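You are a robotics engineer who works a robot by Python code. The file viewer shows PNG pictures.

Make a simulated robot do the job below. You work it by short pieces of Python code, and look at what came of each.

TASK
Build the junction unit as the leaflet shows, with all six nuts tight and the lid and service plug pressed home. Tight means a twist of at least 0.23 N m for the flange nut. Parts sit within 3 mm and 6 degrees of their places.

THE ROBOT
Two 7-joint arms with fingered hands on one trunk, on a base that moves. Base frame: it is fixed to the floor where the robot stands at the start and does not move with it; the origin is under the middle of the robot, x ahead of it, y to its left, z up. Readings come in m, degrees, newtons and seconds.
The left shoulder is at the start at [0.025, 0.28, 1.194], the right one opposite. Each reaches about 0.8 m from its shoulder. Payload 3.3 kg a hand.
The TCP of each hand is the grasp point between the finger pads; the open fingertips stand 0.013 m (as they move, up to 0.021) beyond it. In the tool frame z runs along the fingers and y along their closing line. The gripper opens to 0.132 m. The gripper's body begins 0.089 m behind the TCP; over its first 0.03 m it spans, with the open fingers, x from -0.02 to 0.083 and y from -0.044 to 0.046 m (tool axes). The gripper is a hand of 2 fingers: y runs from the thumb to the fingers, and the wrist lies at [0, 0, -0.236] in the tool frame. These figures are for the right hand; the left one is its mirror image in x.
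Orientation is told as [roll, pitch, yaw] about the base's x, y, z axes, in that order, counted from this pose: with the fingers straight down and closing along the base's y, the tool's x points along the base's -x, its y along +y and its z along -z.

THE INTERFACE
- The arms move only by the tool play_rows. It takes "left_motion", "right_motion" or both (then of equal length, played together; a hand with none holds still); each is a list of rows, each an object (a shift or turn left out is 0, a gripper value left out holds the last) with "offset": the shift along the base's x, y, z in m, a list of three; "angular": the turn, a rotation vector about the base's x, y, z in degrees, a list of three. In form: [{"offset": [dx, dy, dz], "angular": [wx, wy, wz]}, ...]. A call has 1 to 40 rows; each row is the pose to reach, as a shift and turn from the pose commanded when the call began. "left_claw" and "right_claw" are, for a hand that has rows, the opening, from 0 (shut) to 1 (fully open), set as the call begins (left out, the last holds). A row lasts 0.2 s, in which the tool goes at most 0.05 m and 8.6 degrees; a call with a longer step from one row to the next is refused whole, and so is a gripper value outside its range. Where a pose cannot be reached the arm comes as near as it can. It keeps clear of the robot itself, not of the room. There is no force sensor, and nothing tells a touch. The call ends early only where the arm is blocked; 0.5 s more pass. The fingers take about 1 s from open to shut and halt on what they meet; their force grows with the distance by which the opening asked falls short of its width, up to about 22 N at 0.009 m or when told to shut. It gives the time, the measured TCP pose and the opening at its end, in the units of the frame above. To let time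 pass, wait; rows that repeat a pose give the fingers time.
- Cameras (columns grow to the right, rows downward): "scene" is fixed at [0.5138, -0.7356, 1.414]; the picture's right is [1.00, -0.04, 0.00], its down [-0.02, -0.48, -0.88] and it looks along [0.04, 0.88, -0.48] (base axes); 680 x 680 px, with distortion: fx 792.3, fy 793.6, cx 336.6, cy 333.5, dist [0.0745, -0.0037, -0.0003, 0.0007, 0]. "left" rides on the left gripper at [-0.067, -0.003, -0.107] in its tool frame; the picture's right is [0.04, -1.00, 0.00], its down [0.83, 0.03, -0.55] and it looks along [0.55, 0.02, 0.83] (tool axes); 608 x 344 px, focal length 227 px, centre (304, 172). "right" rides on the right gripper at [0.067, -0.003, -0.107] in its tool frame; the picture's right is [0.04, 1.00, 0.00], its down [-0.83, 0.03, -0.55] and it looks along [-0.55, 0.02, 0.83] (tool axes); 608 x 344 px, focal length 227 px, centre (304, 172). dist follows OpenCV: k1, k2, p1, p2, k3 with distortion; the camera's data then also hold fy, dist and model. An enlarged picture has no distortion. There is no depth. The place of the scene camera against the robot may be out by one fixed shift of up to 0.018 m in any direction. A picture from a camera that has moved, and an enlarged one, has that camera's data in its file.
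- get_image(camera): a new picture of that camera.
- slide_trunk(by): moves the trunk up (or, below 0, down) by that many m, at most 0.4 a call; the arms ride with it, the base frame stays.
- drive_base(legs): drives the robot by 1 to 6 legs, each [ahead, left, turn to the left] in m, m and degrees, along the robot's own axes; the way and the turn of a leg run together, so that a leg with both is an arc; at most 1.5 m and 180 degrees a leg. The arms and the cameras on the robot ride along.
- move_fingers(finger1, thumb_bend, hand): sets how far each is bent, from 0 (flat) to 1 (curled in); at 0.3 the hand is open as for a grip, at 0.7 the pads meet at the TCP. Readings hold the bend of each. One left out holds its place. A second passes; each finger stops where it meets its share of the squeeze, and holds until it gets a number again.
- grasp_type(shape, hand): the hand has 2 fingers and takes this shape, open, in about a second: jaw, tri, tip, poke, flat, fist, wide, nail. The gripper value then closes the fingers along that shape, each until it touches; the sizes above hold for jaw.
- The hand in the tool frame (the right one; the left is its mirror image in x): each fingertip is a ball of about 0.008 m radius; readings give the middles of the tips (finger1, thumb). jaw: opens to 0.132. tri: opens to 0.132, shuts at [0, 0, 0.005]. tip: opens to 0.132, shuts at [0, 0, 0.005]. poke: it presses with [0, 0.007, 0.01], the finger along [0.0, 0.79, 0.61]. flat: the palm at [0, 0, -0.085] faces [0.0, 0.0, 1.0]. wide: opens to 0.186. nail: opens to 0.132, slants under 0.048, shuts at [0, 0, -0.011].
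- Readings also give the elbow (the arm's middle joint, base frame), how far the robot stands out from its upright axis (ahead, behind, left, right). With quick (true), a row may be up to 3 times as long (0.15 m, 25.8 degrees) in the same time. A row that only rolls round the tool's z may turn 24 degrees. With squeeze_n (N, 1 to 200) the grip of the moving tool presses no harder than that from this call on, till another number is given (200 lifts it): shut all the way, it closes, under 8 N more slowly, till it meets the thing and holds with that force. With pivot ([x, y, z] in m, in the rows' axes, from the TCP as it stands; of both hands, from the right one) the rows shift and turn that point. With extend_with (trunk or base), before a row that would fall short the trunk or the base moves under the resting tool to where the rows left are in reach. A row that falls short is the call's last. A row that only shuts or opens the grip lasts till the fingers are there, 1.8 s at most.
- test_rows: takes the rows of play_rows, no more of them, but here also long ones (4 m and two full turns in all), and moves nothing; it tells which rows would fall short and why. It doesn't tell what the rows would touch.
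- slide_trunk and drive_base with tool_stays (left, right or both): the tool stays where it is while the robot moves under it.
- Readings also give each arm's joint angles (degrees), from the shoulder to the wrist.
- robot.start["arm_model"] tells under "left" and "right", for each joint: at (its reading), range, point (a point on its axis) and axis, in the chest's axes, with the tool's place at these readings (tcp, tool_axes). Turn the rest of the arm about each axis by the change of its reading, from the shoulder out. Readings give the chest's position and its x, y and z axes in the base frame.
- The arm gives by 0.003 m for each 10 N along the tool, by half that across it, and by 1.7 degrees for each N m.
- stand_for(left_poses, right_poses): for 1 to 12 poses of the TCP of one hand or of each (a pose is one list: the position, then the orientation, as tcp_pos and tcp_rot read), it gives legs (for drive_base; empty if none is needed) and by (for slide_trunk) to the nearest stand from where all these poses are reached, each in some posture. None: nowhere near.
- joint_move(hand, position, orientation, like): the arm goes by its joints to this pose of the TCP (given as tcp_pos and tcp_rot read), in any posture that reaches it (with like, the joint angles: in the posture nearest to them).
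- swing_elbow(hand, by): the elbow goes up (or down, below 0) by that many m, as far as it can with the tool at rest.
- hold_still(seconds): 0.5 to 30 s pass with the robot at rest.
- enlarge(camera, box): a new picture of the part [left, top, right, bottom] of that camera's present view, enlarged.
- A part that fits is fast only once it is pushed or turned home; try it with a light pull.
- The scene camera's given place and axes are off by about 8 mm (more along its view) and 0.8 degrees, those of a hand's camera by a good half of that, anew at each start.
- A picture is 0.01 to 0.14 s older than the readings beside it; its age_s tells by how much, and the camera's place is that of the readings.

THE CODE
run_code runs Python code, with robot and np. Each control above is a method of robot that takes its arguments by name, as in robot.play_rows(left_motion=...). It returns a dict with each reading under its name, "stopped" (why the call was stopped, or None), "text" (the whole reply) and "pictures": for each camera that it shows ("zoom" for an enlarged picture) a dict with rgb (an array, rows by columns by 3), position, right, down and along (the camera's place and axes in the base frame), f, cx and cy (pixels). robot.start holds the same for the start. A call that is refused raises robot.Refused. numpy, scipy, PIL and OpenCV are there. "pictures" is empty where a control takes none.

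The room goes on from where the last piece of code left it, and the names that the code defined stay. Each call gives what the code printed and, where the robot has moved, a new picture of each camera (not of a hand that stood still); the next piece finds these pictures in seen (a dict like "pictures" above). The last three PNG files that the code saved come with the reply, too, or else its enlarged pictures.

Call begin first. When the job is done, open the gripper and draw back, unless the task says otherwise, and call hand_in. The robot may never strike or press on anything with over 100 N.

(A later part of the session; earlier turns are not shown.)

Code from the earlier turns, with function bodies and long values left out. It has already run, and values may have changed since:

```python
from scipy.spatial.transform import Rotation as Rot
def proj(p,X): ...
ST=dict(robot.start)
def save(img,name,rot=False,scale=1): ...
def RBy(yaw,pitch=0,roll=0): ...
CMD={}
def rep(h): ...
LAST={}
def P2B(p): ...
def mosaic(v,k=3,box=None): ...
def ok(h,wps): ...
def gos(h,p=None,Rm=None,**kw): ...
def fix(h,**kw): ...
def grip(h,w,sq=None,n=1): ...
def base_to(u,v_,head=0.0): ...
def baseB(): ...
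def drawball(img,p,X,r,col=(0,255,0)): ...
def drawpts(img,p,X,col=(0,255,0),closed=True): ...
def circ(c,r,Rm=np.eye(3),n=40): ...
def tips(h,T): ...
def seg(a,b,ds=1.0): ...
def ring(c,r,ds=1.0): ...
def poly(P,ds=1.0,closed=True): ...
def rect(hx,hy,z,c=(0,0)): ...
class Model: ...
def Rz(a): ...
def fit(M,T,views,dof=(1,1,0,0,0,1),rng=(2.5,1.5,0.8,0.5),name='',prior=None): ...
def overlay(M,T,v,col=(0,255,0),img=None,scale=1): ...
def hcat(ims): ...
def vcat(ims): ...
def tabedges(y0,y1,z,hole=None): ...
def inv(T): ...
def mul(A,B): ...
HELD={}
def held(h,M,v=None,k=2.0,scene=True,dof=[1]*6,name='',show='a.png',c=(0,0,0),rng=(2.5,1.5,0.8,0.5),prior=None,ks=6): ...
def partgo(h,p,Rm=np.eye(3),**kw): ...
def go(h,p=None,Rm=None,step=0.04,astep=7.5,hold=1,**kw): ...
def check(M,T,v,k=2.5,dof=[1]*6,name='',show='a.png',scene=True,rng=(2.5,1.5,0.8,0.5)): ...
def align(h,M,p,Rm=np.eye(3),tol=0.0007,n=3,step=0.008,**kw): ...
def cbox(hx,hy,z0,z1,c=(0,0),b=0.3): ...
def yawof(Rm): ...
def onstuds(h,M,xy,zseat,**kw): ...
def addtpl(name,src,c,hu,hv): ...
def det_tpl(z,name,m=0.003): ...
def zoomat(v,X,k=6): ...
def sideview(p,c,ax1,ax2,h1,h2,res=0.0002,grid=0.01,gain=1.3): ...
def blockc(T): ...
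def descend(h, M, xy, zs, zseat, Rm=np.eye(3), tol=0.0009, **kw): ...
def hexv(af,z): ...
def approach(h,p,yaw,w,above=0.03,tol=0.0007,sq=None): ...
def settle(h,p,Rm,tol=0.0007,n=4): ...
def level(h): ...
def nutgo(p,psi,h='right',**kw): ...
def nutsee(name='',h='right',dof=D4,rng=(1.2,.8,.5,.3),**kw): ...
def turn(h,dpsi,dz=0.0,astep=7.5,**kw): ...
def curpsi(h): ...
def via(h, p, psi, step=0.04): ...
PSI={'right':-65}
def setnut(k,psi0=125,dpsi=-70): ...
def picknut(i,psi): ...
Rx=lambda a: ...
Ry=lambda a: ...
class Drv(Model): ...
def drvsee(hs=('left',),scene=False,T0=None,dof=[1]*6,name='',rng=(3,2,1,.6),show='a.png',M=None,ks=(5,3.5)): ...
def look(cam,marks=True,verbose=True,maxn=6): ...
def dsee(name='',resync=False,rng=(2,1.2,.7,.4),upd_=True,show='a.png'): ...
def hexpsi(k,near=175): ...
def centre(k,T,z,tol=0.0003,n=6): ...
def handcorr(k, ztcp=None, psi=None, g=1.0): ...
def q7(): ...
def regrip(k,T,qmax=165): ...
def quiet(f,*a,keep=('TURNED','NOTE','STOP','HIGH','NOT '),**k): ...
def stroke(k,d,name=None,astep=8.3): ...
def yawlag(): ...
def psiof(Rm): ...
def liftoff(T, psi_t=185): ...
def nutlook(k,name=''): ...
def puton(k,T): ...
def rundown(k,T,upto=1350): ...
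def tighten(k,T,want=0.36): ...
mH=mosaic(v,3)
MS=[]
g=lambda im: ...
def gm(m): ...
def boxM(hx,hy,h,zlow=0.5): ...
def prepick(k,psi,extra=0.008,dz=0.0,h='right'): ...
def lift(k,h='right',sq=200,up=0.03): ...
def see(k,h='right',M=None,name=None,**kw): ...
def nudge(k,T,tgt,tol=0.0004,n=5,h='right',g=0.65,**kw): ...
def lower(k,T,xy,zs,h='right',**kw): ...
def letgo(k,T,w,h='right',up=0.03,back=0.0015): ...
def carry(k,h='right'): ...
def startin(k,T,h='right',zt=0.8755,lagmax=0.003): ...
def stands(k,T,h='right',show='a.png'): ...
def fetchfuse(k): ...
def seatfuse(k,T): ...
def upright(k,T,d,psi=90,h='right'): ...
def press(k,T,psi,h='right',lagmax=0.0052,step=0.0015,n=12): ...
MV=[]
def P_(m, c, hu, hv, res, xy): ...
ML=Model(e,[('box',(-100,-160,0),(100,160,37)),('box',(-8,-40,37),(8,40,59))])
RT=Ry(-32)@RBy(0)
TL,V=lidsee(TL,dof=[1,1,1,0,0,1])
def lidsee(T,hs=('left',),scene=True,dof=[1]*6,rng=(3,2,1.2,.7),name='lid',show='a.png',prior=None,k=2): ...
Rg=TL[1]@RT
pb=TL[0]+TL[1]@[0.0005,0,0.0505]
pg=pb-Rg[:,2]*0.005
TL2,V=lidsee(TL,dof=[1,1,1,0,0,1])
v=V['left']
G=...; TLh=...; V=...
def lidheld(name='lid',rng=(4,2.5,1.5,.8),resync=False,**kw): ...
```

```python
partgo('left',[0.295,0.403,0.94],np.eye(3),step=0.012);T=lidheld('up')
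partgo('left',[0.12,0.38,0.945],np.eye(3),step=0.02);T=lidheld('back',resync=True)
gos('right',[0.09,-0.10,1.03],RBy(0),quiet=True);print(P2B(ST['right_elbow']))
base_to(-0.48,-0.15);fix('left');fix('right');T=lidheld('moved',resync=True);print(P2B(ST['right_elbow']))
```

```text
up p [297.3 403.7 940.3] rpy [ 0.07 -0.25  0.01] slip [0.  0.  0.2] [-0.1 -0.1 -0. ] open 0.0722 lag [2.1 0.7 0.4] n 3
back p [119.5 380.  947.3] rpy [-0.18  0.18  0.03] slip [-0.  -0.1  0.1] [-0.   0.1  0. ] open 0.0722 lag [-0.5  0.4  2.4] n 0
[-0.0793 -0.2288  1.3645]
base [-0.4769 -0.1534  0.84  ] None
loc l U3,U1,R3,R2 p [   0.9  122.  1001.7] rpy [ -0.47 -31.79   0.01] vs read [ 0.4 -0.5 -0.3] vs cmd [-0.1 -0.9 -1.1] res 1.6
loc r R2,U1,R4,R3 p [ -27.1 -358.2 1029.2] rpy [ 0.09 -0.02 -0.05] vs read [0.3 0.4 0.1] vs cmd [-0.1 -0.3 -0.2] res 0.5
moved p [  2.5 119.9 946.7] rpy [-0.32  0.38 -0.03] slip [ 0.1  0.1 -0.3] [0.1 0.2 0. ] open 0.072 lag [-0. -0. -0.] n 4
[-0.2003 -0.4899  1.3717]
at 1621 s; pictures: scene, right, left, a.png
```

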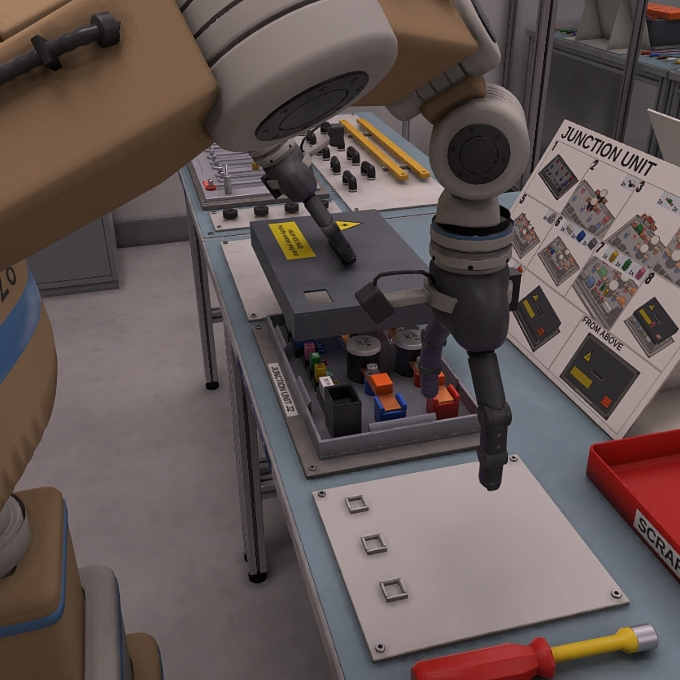

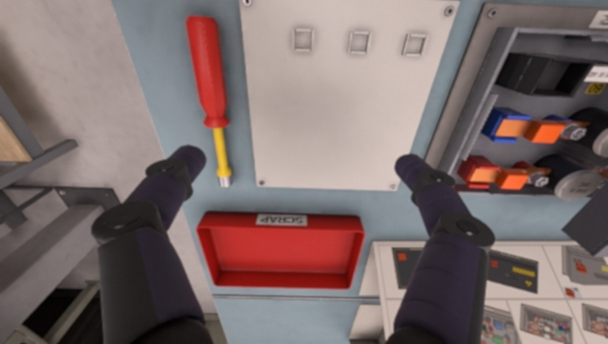

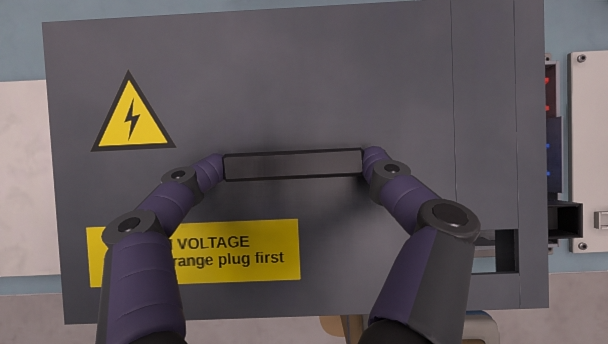

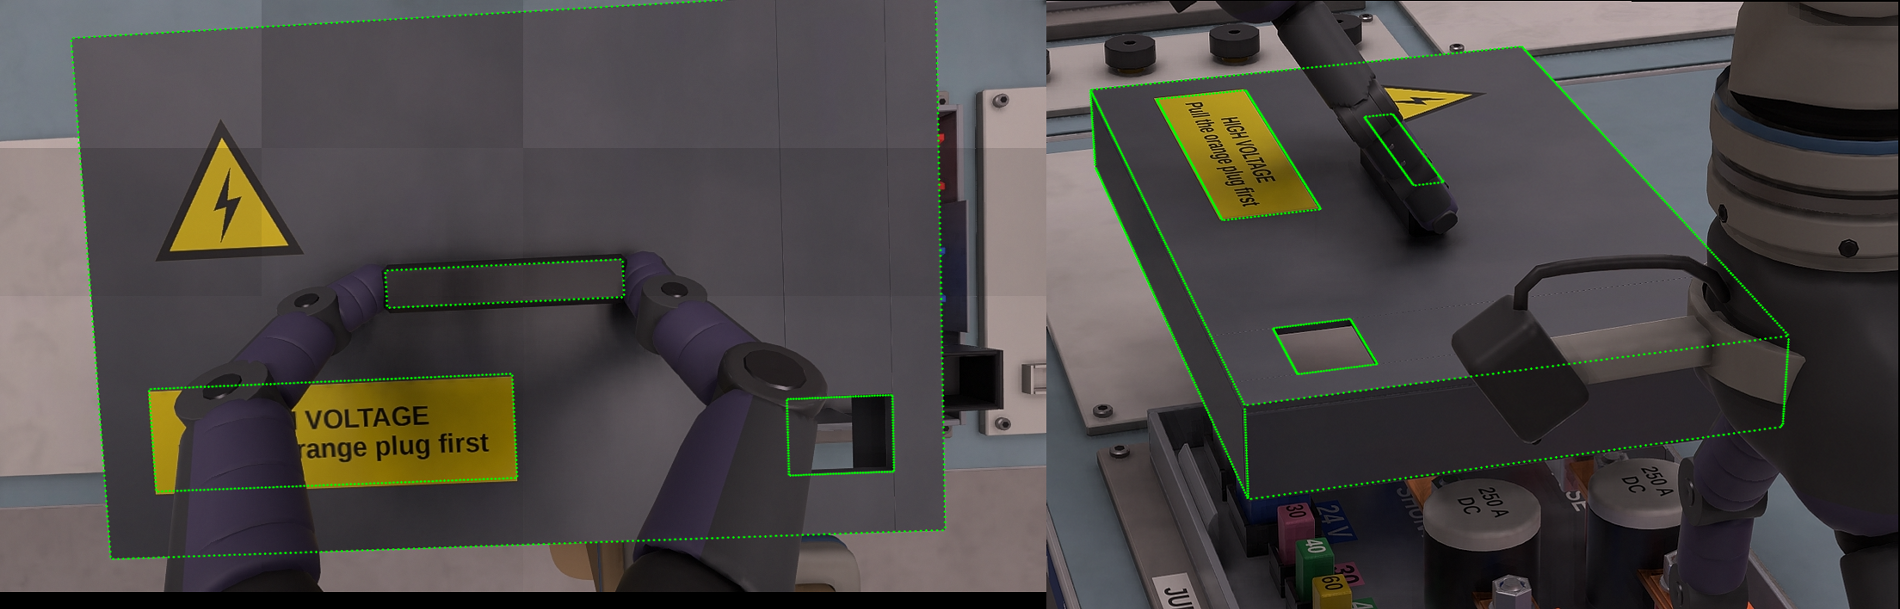

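```python
for p in ([0.06,-0.45,1.0],[0.03,-0.45,1.0],[0.03,-0.42,1.03]):
    if ok('right',[(p,RBy(0))]): go('right',p,RBy(0),quiet=True);break
print(P2B(ST['right_elbow']))
MW=Model(poly(rect(100,160,0),2)+poly(rect(97,157,0),2),[])
TW=fit(MW,(np.array([0,0,0.885]),np.eye(3)),MV+MS+[mH],dof=[1,1,1,0,0,1],rng=(1,.7,.5,.3),name='rim')
save(vcat([overlay(MW,TW,m)[::-1,::-1] for m in MV]),'b.png',scale=0.6)
partgo('left',[0.0,0.0,0.945],step=0.02);T=lidheld('over',resync=True)
partgo('left',[0.0,0.0,0.925],step=0.008);T=lidheld('z925',resync=True)
```

```text
[-0.1759 -0.4602  1.3157]
fit rim [  0.18   0.03 884.09] rpy [0.   0.   0.07] n [679, 713, 351, 426, 419] med 0.09
over p [  0.3  -0.2 946.6] rpy [0.21 0.15 0.12] slip [ 0.2 -0.1  0.2] [-0.   0.2  0. ] open 0.072 lag [ 0.3 -0.2  1.8] n 1
z925 p [ -0.2   0.7 924.1] rpy [0.21 0.13 0.05] slip [ 0.1 -0.2 -0. ] [-0.1 -0.1 -0. ] open 0.072 lag [ 0.   0.7 -0.9] n 0
at 1626 s; pictures: scene, right, left, b.png, a.png
```

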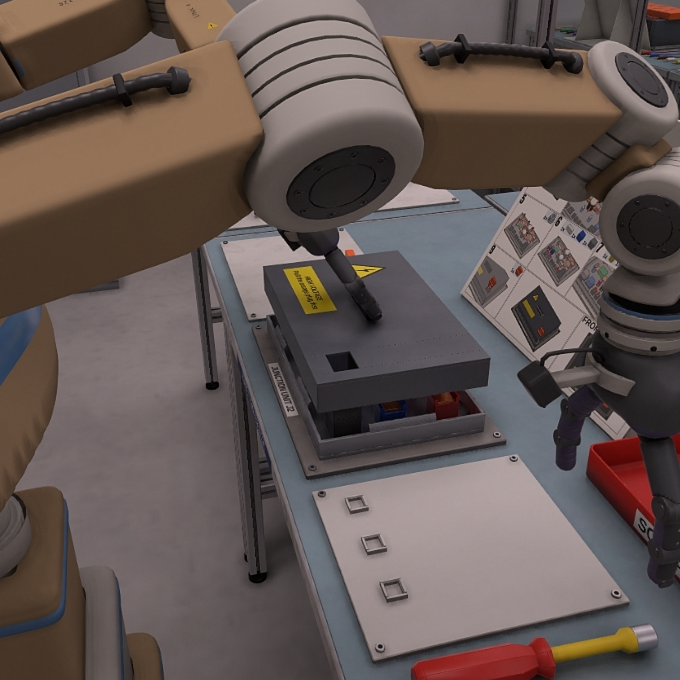

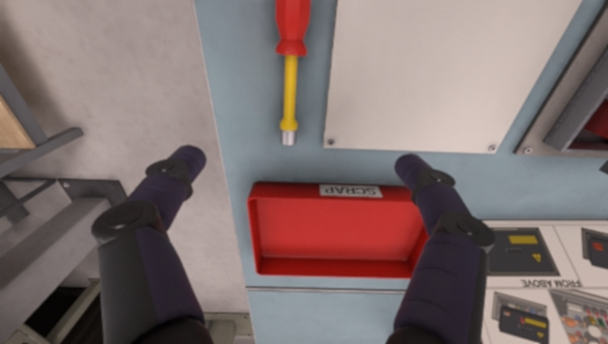

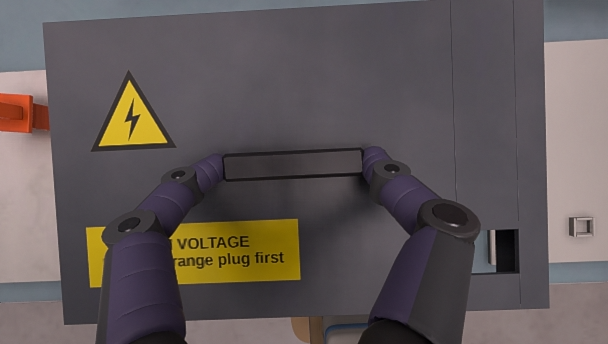

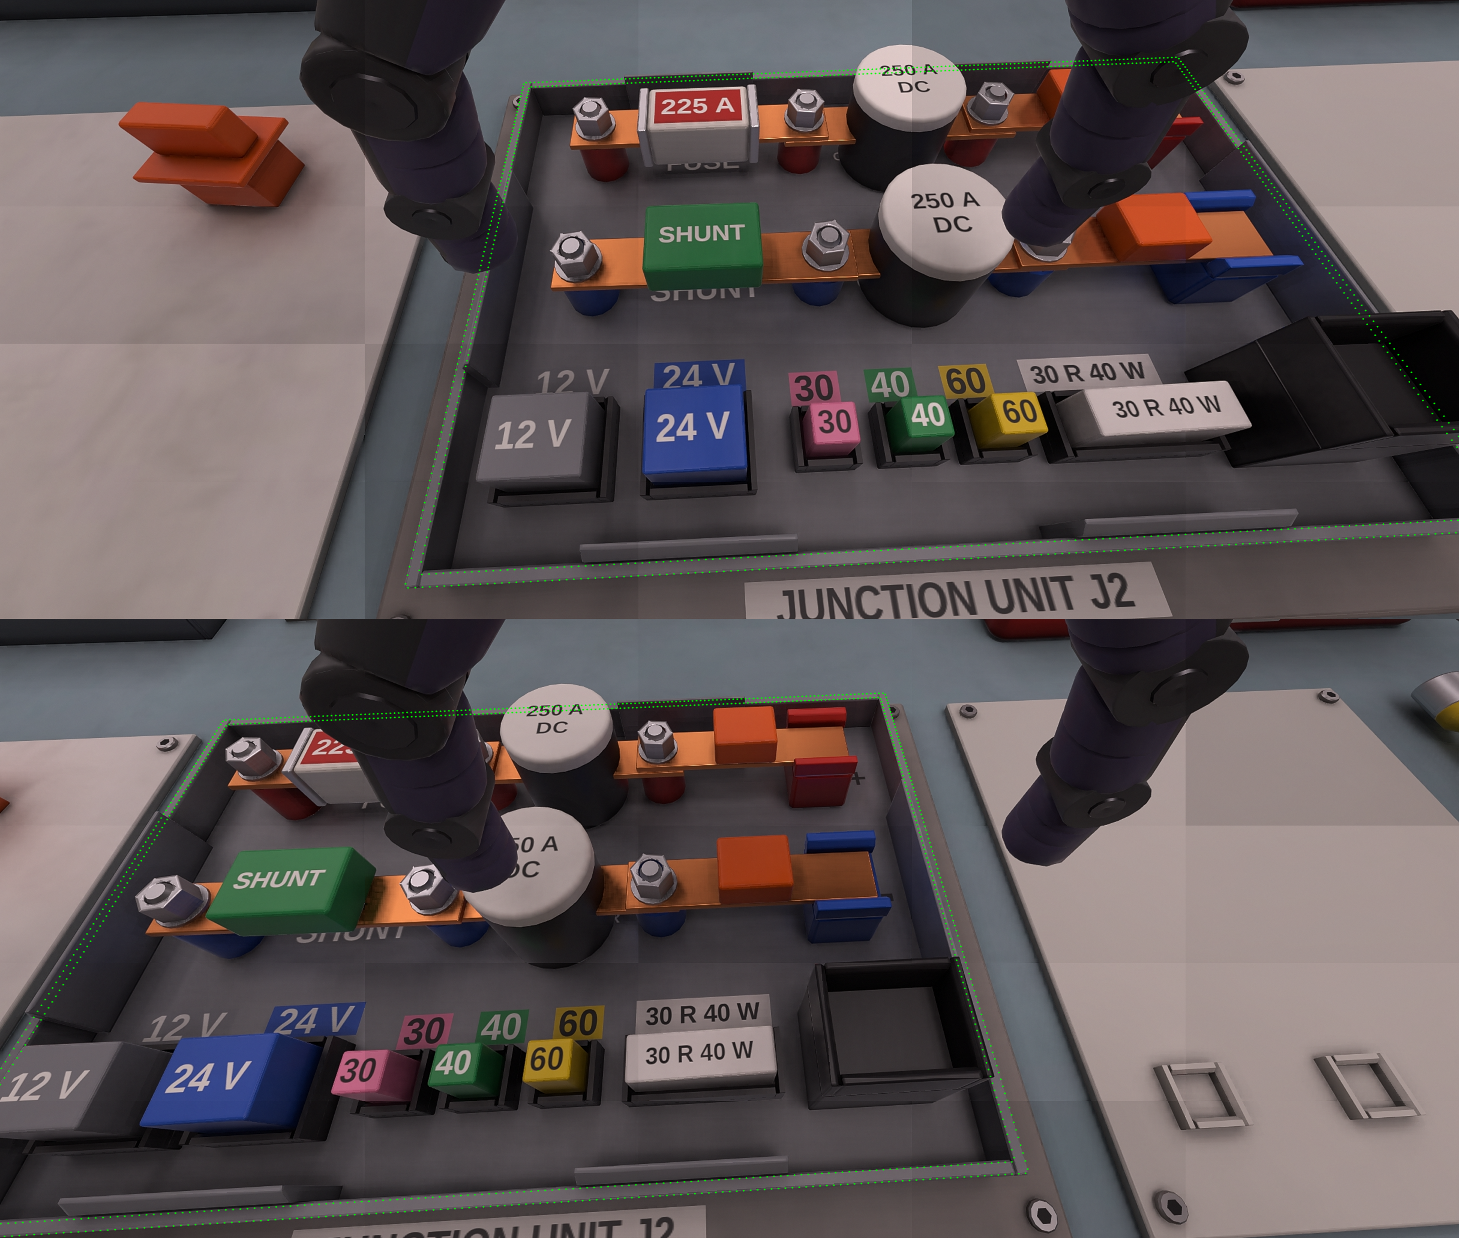

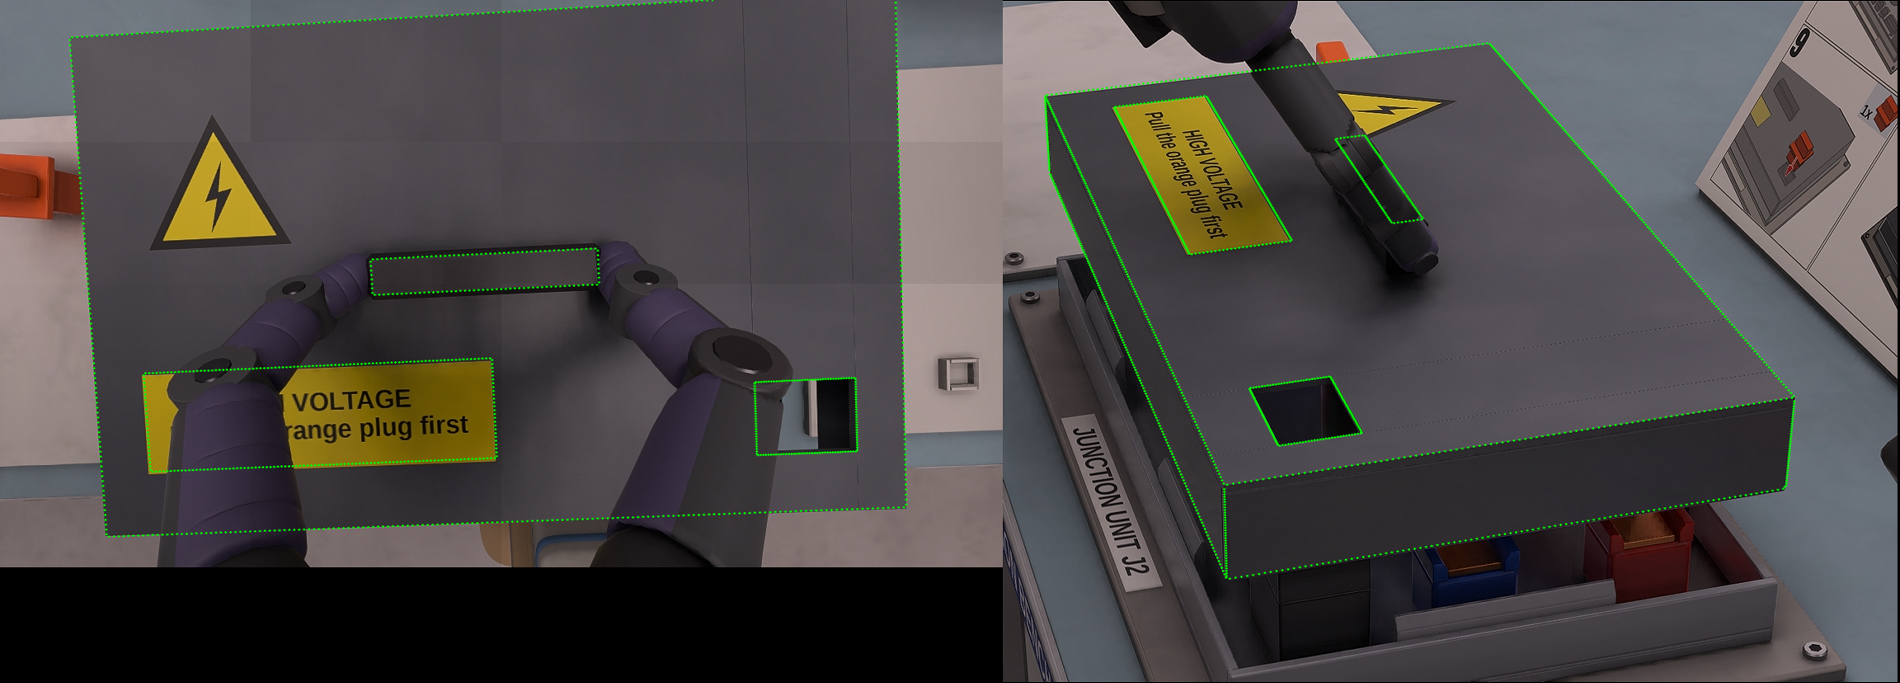

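```python
partgo('left',[0.0,0.0,0.905],step=0.006);T=lidheld('z905',resync=True)
partgo('left',[0.0,0.0,0.897],step=0.004);T=lidheld('z897',resync=True,rng=(2,1.2,.7))
for z in (0.894,0.891,0.888,0.886,0.884):
    e=np.array([0,0,z])-T[0];go('left',CMD['left'][0]+e*[.6,.6,1],step=0.002,quiet=True);T=lidheld('z%.0f'%(z*1000),rng=(2,1.2,.7))
    if T[0][2]>z+0.0016 or np.abs(T[1][:2,2]).max()>0.02: break
```

```text
z905 p [ -0.2   0.  904. ] rpy [-0.43  0.07  0.12] slip [-0.1  0.4 -0.2] [ 0.1  0.3 -0.1] open 0.072 lag [-0.4 -0.1 -1.2] n 0
z897 p [  0.5  -1.4 898. ] rpy [-0.   -0.3  -0.44] slip [-0.1  0.   0.1] [ 0.  -0.4  0. ] open 0.072 lag [ 0.5 -1.4  1. ] n 0
z894 p [  0.   -0.3 893.2] rpy [ 0.07 -0.26 -0.5 ] slip [ 0.2 -0.2  0. ] [-0.   0.   0.1] open 0.072 lag [-0.   0.4 -0.6] n 0
z891 p [ -0.1   1.2 891.6] rpy [ 0.27 -0.3  -0.36] slip [-0.  -0.4  0.1] [-0.2 -0.  -0. ] open 0.072 lag [-0.3  2.1  0. ] n 0
z888 p [  0.    0.4 886.5] rpy [ 0.14 -0.33 -0.25] slip [-0.   0.1  0. ] [ 0.  -0.  -0.1] open 0.072 lag [-0.2  2.  -1.5] n 0
z886 p [ -0.1  -0.1 886.6] rpy [ 0.12 -0.36 -0.2 ] slip [-0.  0. -0.] [-0.   0.1  0.1] open 0.072 lag [-0.4  1.8 -0.9] n 0
z884 p [ -0.3  -0.1 885.5] rpy [ 0.    0.04 -0.12] slip [-0.   0.4 -0.4] [ 0.   0.4 -0.1] open 0.0723 lag [-0.5  1.2  0.2] n 0
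at 1631 s; pictures: scene, left, a.png
```

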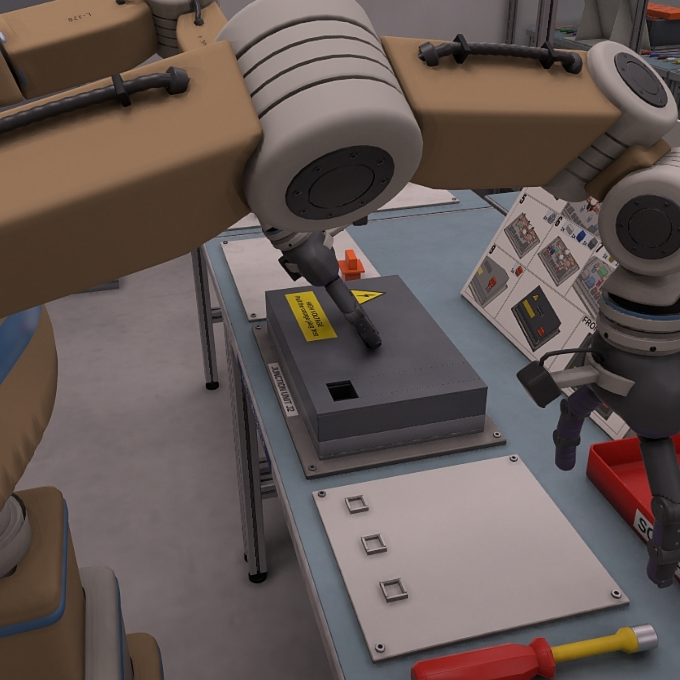

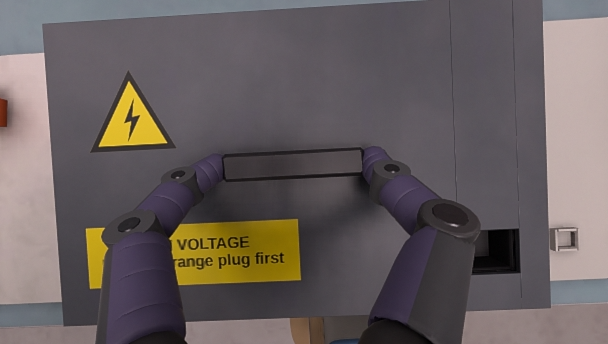

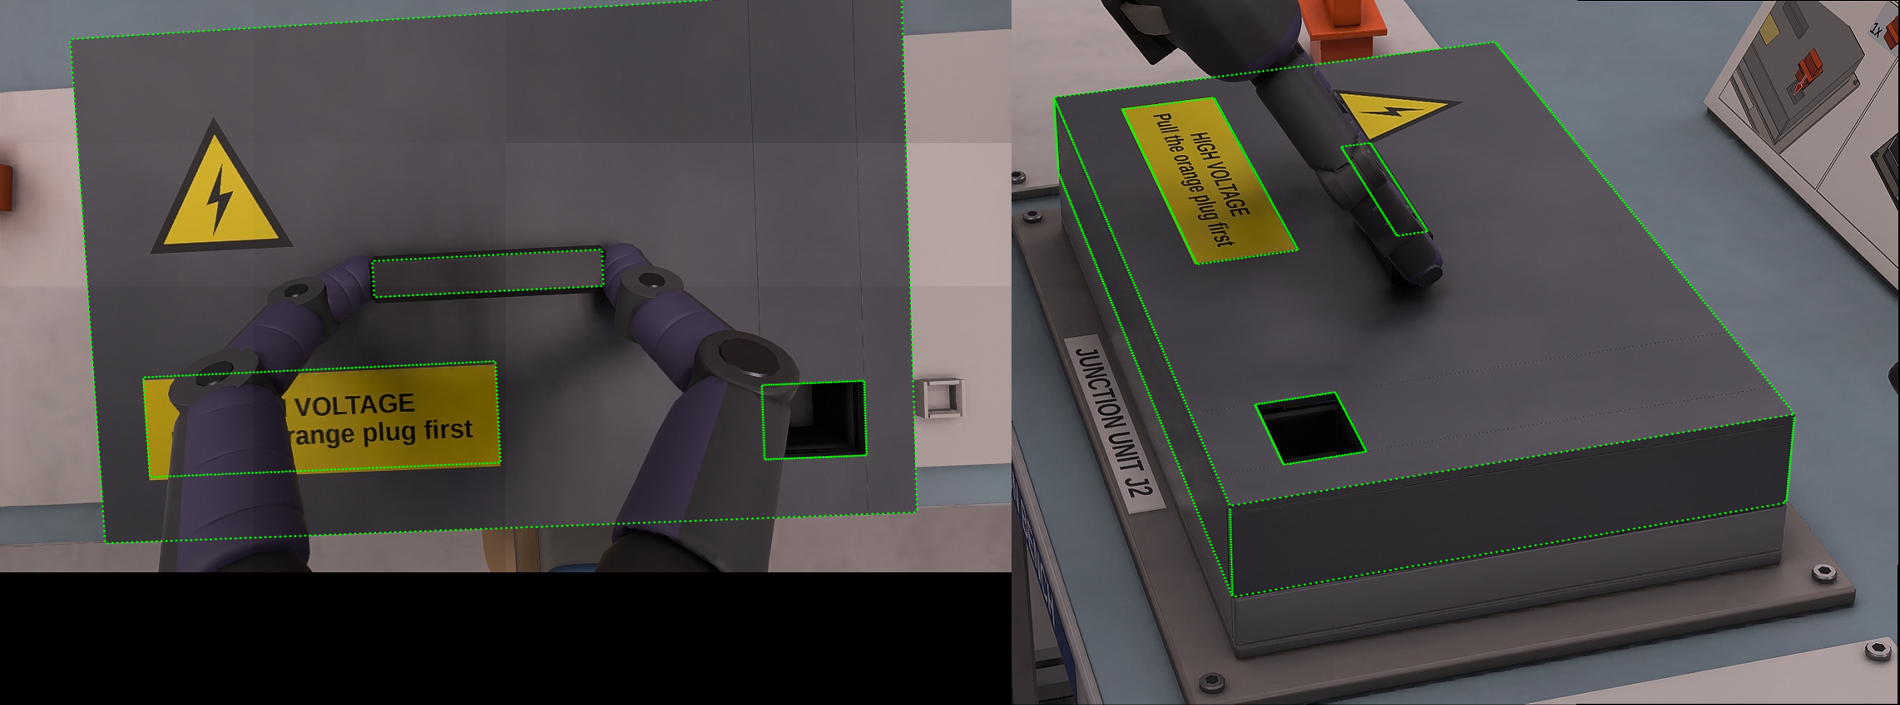

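```python
go('left',CMD['left'][0]+[0,0,-0.001],step=0.002,quiet=True);T=lidheld('push',rng=(2,1.2,.7))
grip('left',0.10,n=2)
go('left',CMD['left'][0]+[0,0,0.012],step=0.004,quiet=True);go('left',CMD['left'][0]+[0,0,0.05],step=0.02,quiet=True)
fix('left');TL=T
def seam(name):
    s=look('scene');m=mosaic(s,6,[255,285,500,470]);
    T=fit(ML,TL,[m],dof=[1]*6,rng=(1.5,1,.6,.4),name=name,prior=[3,3,.02,1,1,1])
    im=vcat([sideview(m,np.array([0,-0.160,0.885]),[1,0,0],[0,0,1],0.105,0.012,res=0.00012,gain=2.0),sideview(m,np.array([-0.10,0,0.885]),[0,-1,0],[0,0,1],0.165,0.016,res=0.000189,gain=2.0)])
    return T,im
TL0,im0=seam('before');save(im0,'b.png')
```

```text
push p [ -0.2  -0.2 885.5] rpy [ 0.    0.01 -0.18] slip [-0.   0.2 -0.3] [0.  0.1 0. ] open 0.0724 lag [-0.3  1.   1. ] n 0
open 0.1011 [0.4, 0.4] [[-0.0004, 0.0583, 0.0047], [-0.0006, -0.0586, 0.0032]]
loc l R2,R3,L3 p [  -1.1    0.3 1000.2] rpy [ -0.05 -32.56  -0.68] vs read [-0.   0.4  0.6] vs cmd [ 0.9 -0.2 -1. ] res 0.1
fit before [  0.05  -0.68 885.86] rpy [ 0.01  0.1  -0.18] n [1082] med 0.07
at 1635 s; pictures: scene, left, a.png, b.png
```

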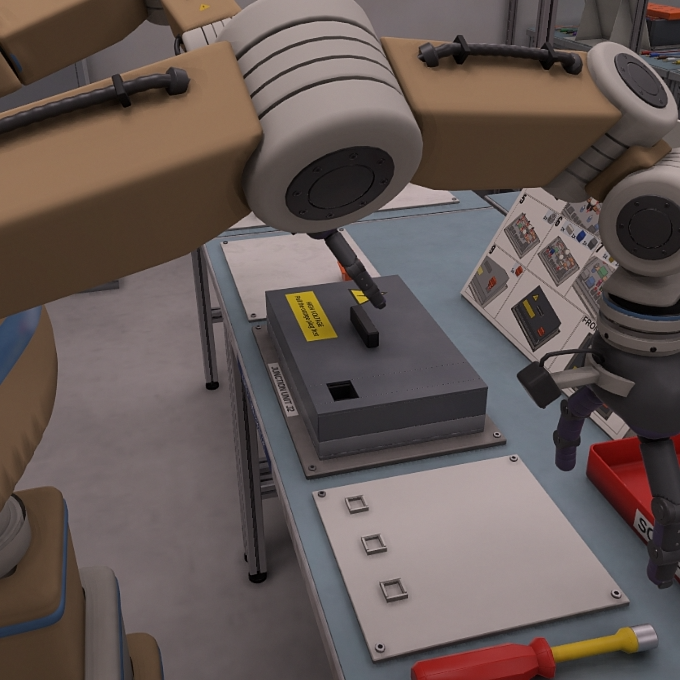

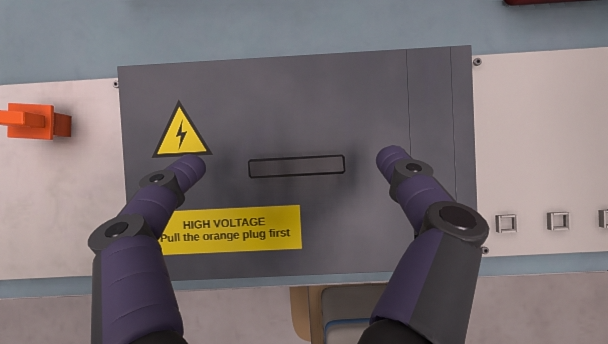

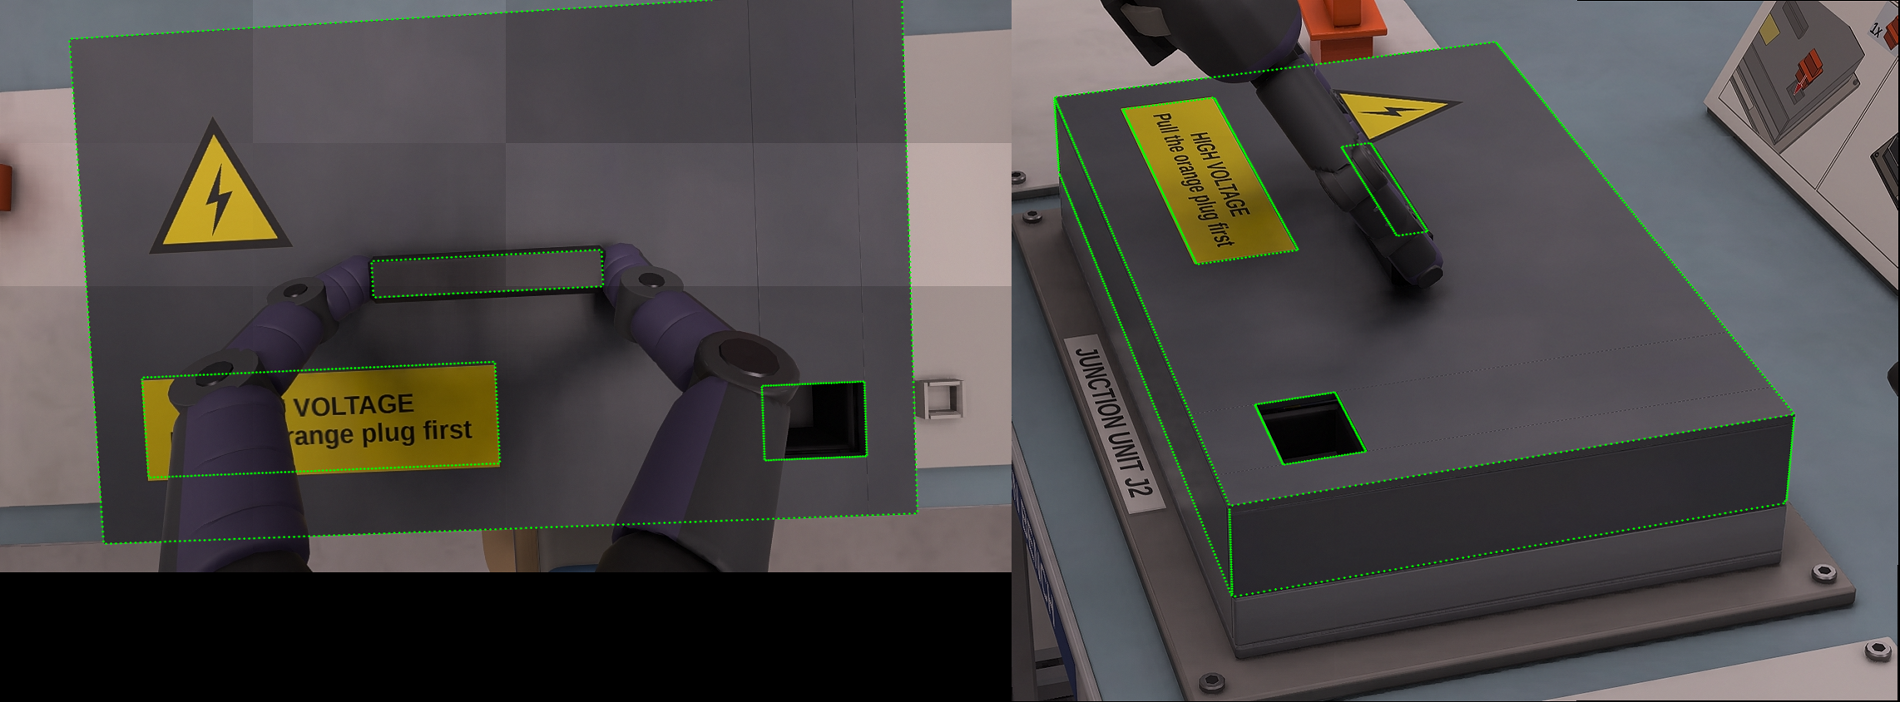

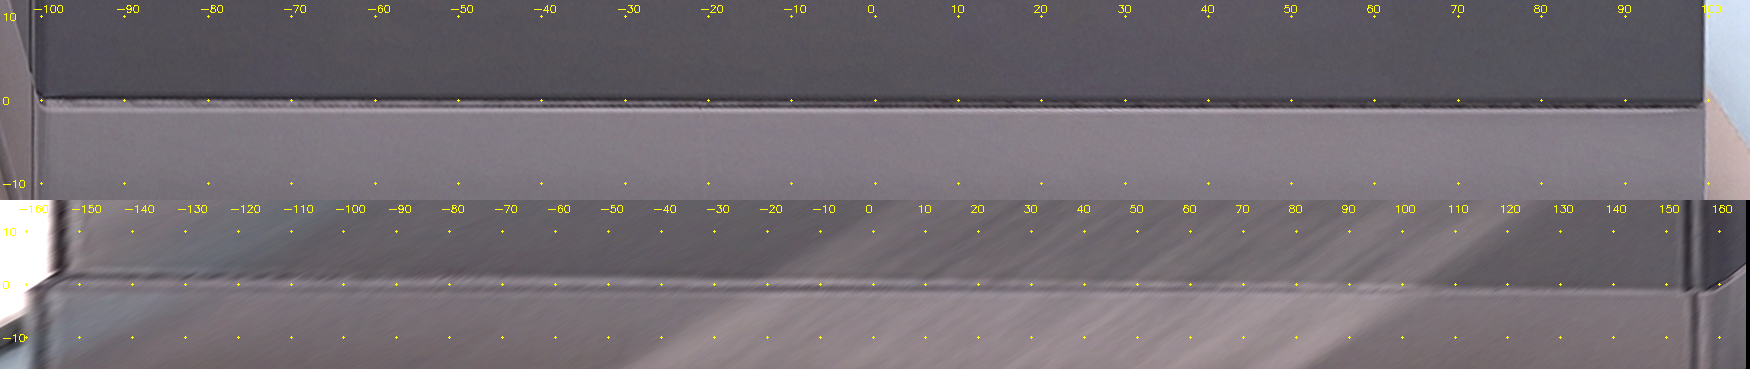

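```python
gos('left',[0,0,1.03],RBy(0),quiet=True);PSI['left']=0;via('left',[0,0,1.02],180)
grip('left',0.0,sq=200,n=2);fix('left')
gos('left',[0,0,0.966],RBy(180),step=0.015,quiet=True);fix('left')
v=settle('left',np.array([0,0,0.9595]),RBy(180),0.0007,3);p=v['T'][0]
def lidz():
    s=look('scene');vs=[zoomat(s,np.array(x),6) for x in ([-0.06,-0.15,0.9],[0.06,-0.15,0.9],[-0.07,0.1,0.91],[0.06,0.1,0.92])]
    T=quiet(fit,ML,TL0,vs,dof=[0,0,1,1,1,0],rng=(1.5,1,.6,.4),keep=());return T
for i in range(9):
    e=-p[:2]*0.5 if i else np.zeros(2)
    go('left',CMD['left'][0]+[e[0],e[1],-0.002],step=0.002,quiet=True);v=look('left',verbose=False);p=v['T'][0];lag=p[2]-CMD['left'][0][2];T=lidz()
    print('hand',np.round(p*1000,1),'lag %.1f'%(lag*1000),'lid z %.2f'%(T[0][2]*1000),np.round(Rot.from_matrix(T[1]).as_euler('xyz',degrees=True)[:2],2),ST['left_fingertips'])
    if lag>0.0095: break
TL1,im1=seam('pressed');save(vcat([im0,im1]),'b.png')
```

```text
open 0.0028 [0.72, 0.66] [[0.0004, 0.0046, 0.0052], [-0.0005, -0.0143, 0.0052]]
loc l L3,R3,R4 p [  -0.7    2.5 1021.1] rpy [  0.04  -0.29 179.91] vs read [ 0.3  0.2 -0.9] vs cmd [-0.7  2.5  1.1] res 0.7
loc l  p [ -0.1  -1.3 966.5] rpy [   0.08    0.1  -179.58] vs read [0. 0. 0.] vs cmd [-0.1 -1.3  0.5] res 0.0
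loc l  p [ -0.5   0.3 958.1] rpy [  0.11   0.1  179.83] vs read [0. 0. 0.] vs cmd [-0.5  0.3 -1.4] res 0.0
loc l  p [ -0.5   0.2 958.3] rpy [  0.11   0.1  179.83] vs read [0. 0. 0.] vs cmd [-0.3  0.1 -0.8] res 0.0
loc l  p [ -1.3   0.1 959. ] rpy [  0.11   0.11 179.86] vs read [0. 0. 0.] vs cmd [-1.2  0.  -0.1] res 0.0
hand [ -1.   -0.9 957.7] lag 0.7 lid z 885.84 [0.01 0.11] [[0.0004, 0.0046, 0.0052], [0.0001, -0.0064, 0.0045]]
hand [ -1.   -0.9 957.5] lag 2.4 lid z 885.84 [0.01 0.12] [[0.0004, 0.0046, 0.0052], [0.0001, -0.0064, 0.0045]]
hand [ -0.7  -0.8 957.3] lag 4.3 lid z 885.84 [0.01 0.11] [[0.0004, 0.0046, 0.0052], [0.0001, -0.0064, 0.0045]]
hand [ -0.7  -0.8 957.3] lag 6.3 lid z 885.84 [0.01 0.12] [[0.0004, 0.0046, 0.0052], [0.0001, -0.0064, 0.0045]]
hand [ -0.7  -0.7 957.1] lag 8.0 lid z 885.84 [0.01 0.12] [[0.0004, 0.0046, 0.0052], [0.0001, -0.0064, 0.0045]]
hand [ -0.2  -0.8 956.7] lag 9.7 lid z 885.84 [0.01 0.12] [[0.0004, 0.0046, 0.0052], [0.0001, -0.0064, 0.0045]]
fit pressed [  0.03  -0.75 885.89] rpy [ 0.    0.1  -0.16] n [1071] med 0.07
at 1655 s; pictures: scene, left, b.png
```

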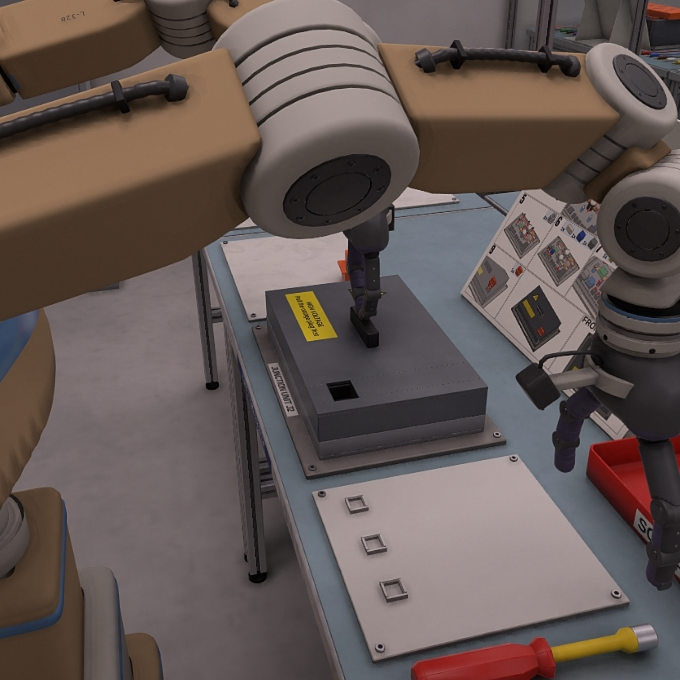

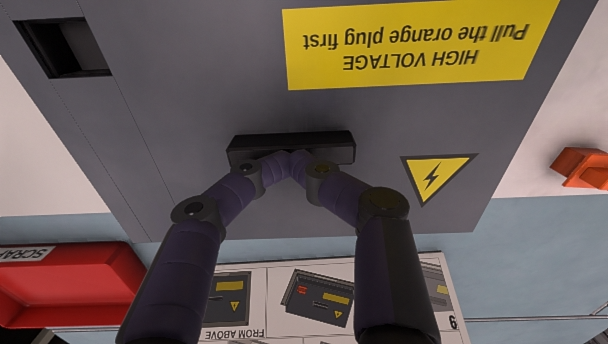

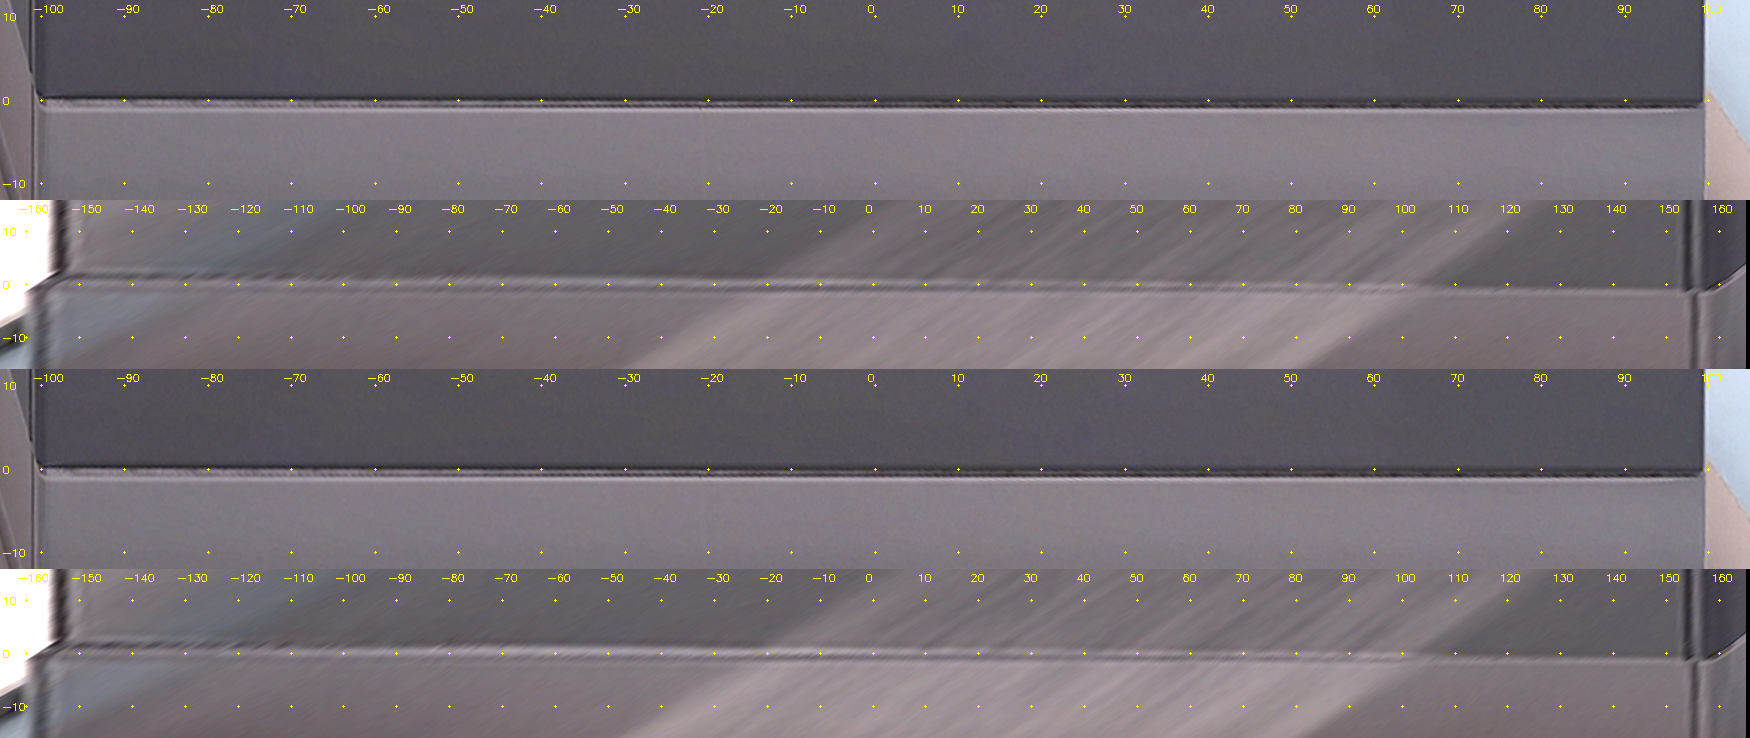

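```python
go('left',CMD['left'][0]+[0,0,0.012],step=0.003,quiet=True);go('left',CMD['left'][0]+[0,0,0.03],step=0.015,quiet=True);fix('left')
PSI['left']=180;via('left',[0,0,0.99],90);grip('left',0.03,n=2);fix('left')
def lidpull(n=4,dz=0.0015):
    gos('left',[0,0,0.96],RBy(90),step=0.012,quiet=True);fix('left',verbose=False)
    go('left',[0,0,0.945],RBy(90),step=0.005,quiet=True);fix('left',verbose=False)
    v=quiet(settle,'left',np.array([0,0,0.940]),RBy(90),0.0008,3,keep=())
    grip('left',0.0,sq=200,n=2);p0=look('left',verbose=False)['T'][0];c0=CMD['left'][0].copy()
    for i in range(n):
        go('left',CMD['left'][0]+[0,0,dz],step=0.002,quiet=True);p=look('left',verbose=False)['T'][0];T=lidz()
        print('cmd up %.1f'%((CMD['left'][0][2]-c0[2])*1000),'hand up %.1f'%((p[2]-p0[2])*1000),'lid z %.2f'%(T[0][2]*1000),np.round(Rot.from_matrix(T[1]).as_euler('xyz',degrees=True)[:2],2),ST['left_opening'])
        if T[0][2]>TL0[0][2]+0.0009: break
    r=seam('pulled')
    go('left',c0,step=0.002,quiet=True);return r
TL2,im2=lidpull();save(vcat([im0,im2]),'b.png');print(lidz()[0])
```

```text
loc l L3 p [  1.1   2.4 991.2] rpy [  0.1    0.18 179.81] vs read [-0.2  0.3  0.2] vs cmd [0.4 0.2 2.2] res 0.1
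open 0.0302 [0.61, 0.61] [[-0.0001, 0.0223, 0.0048], [-0.0005, -0.0243, 0.0044]]
loc l R4,R1 p [  0.9  -1.4 988.9] rpy [ 0.18  0.01 90.01] vs read [ 0.2 -0.5  0.1] vs cmd [ 0.9 -1.4 -1.1] res 0.5
open 0.0126 [0.68, 0.66] [[0.0002, 0.0121, 0.0039], [-0.001, -0.0136, 0.004]]
cmd up 1.5 hand up 0.4 lid z 885.85 [0.01 0.12] 0.0125
cmd up 3.0 hand up 0.5 lid z 885.86 [0.01 0.12] 0.0118
cmd up 4.5 hand up 1.0 lid z 885.86 [0.01 0.12] 0.0114
cmd up 6.0 hand up 1.3 lid z 885.86 [0.01 0.12] 0.0114
fit pulled [  0.02  -0.73 885.89] rpy [ 0.01  0.1  -0.15] n [1077] med 0.06
[ 0.0001 -0.0007  0.8859]
at 1670 s; pictures: scene, left, b.png
```

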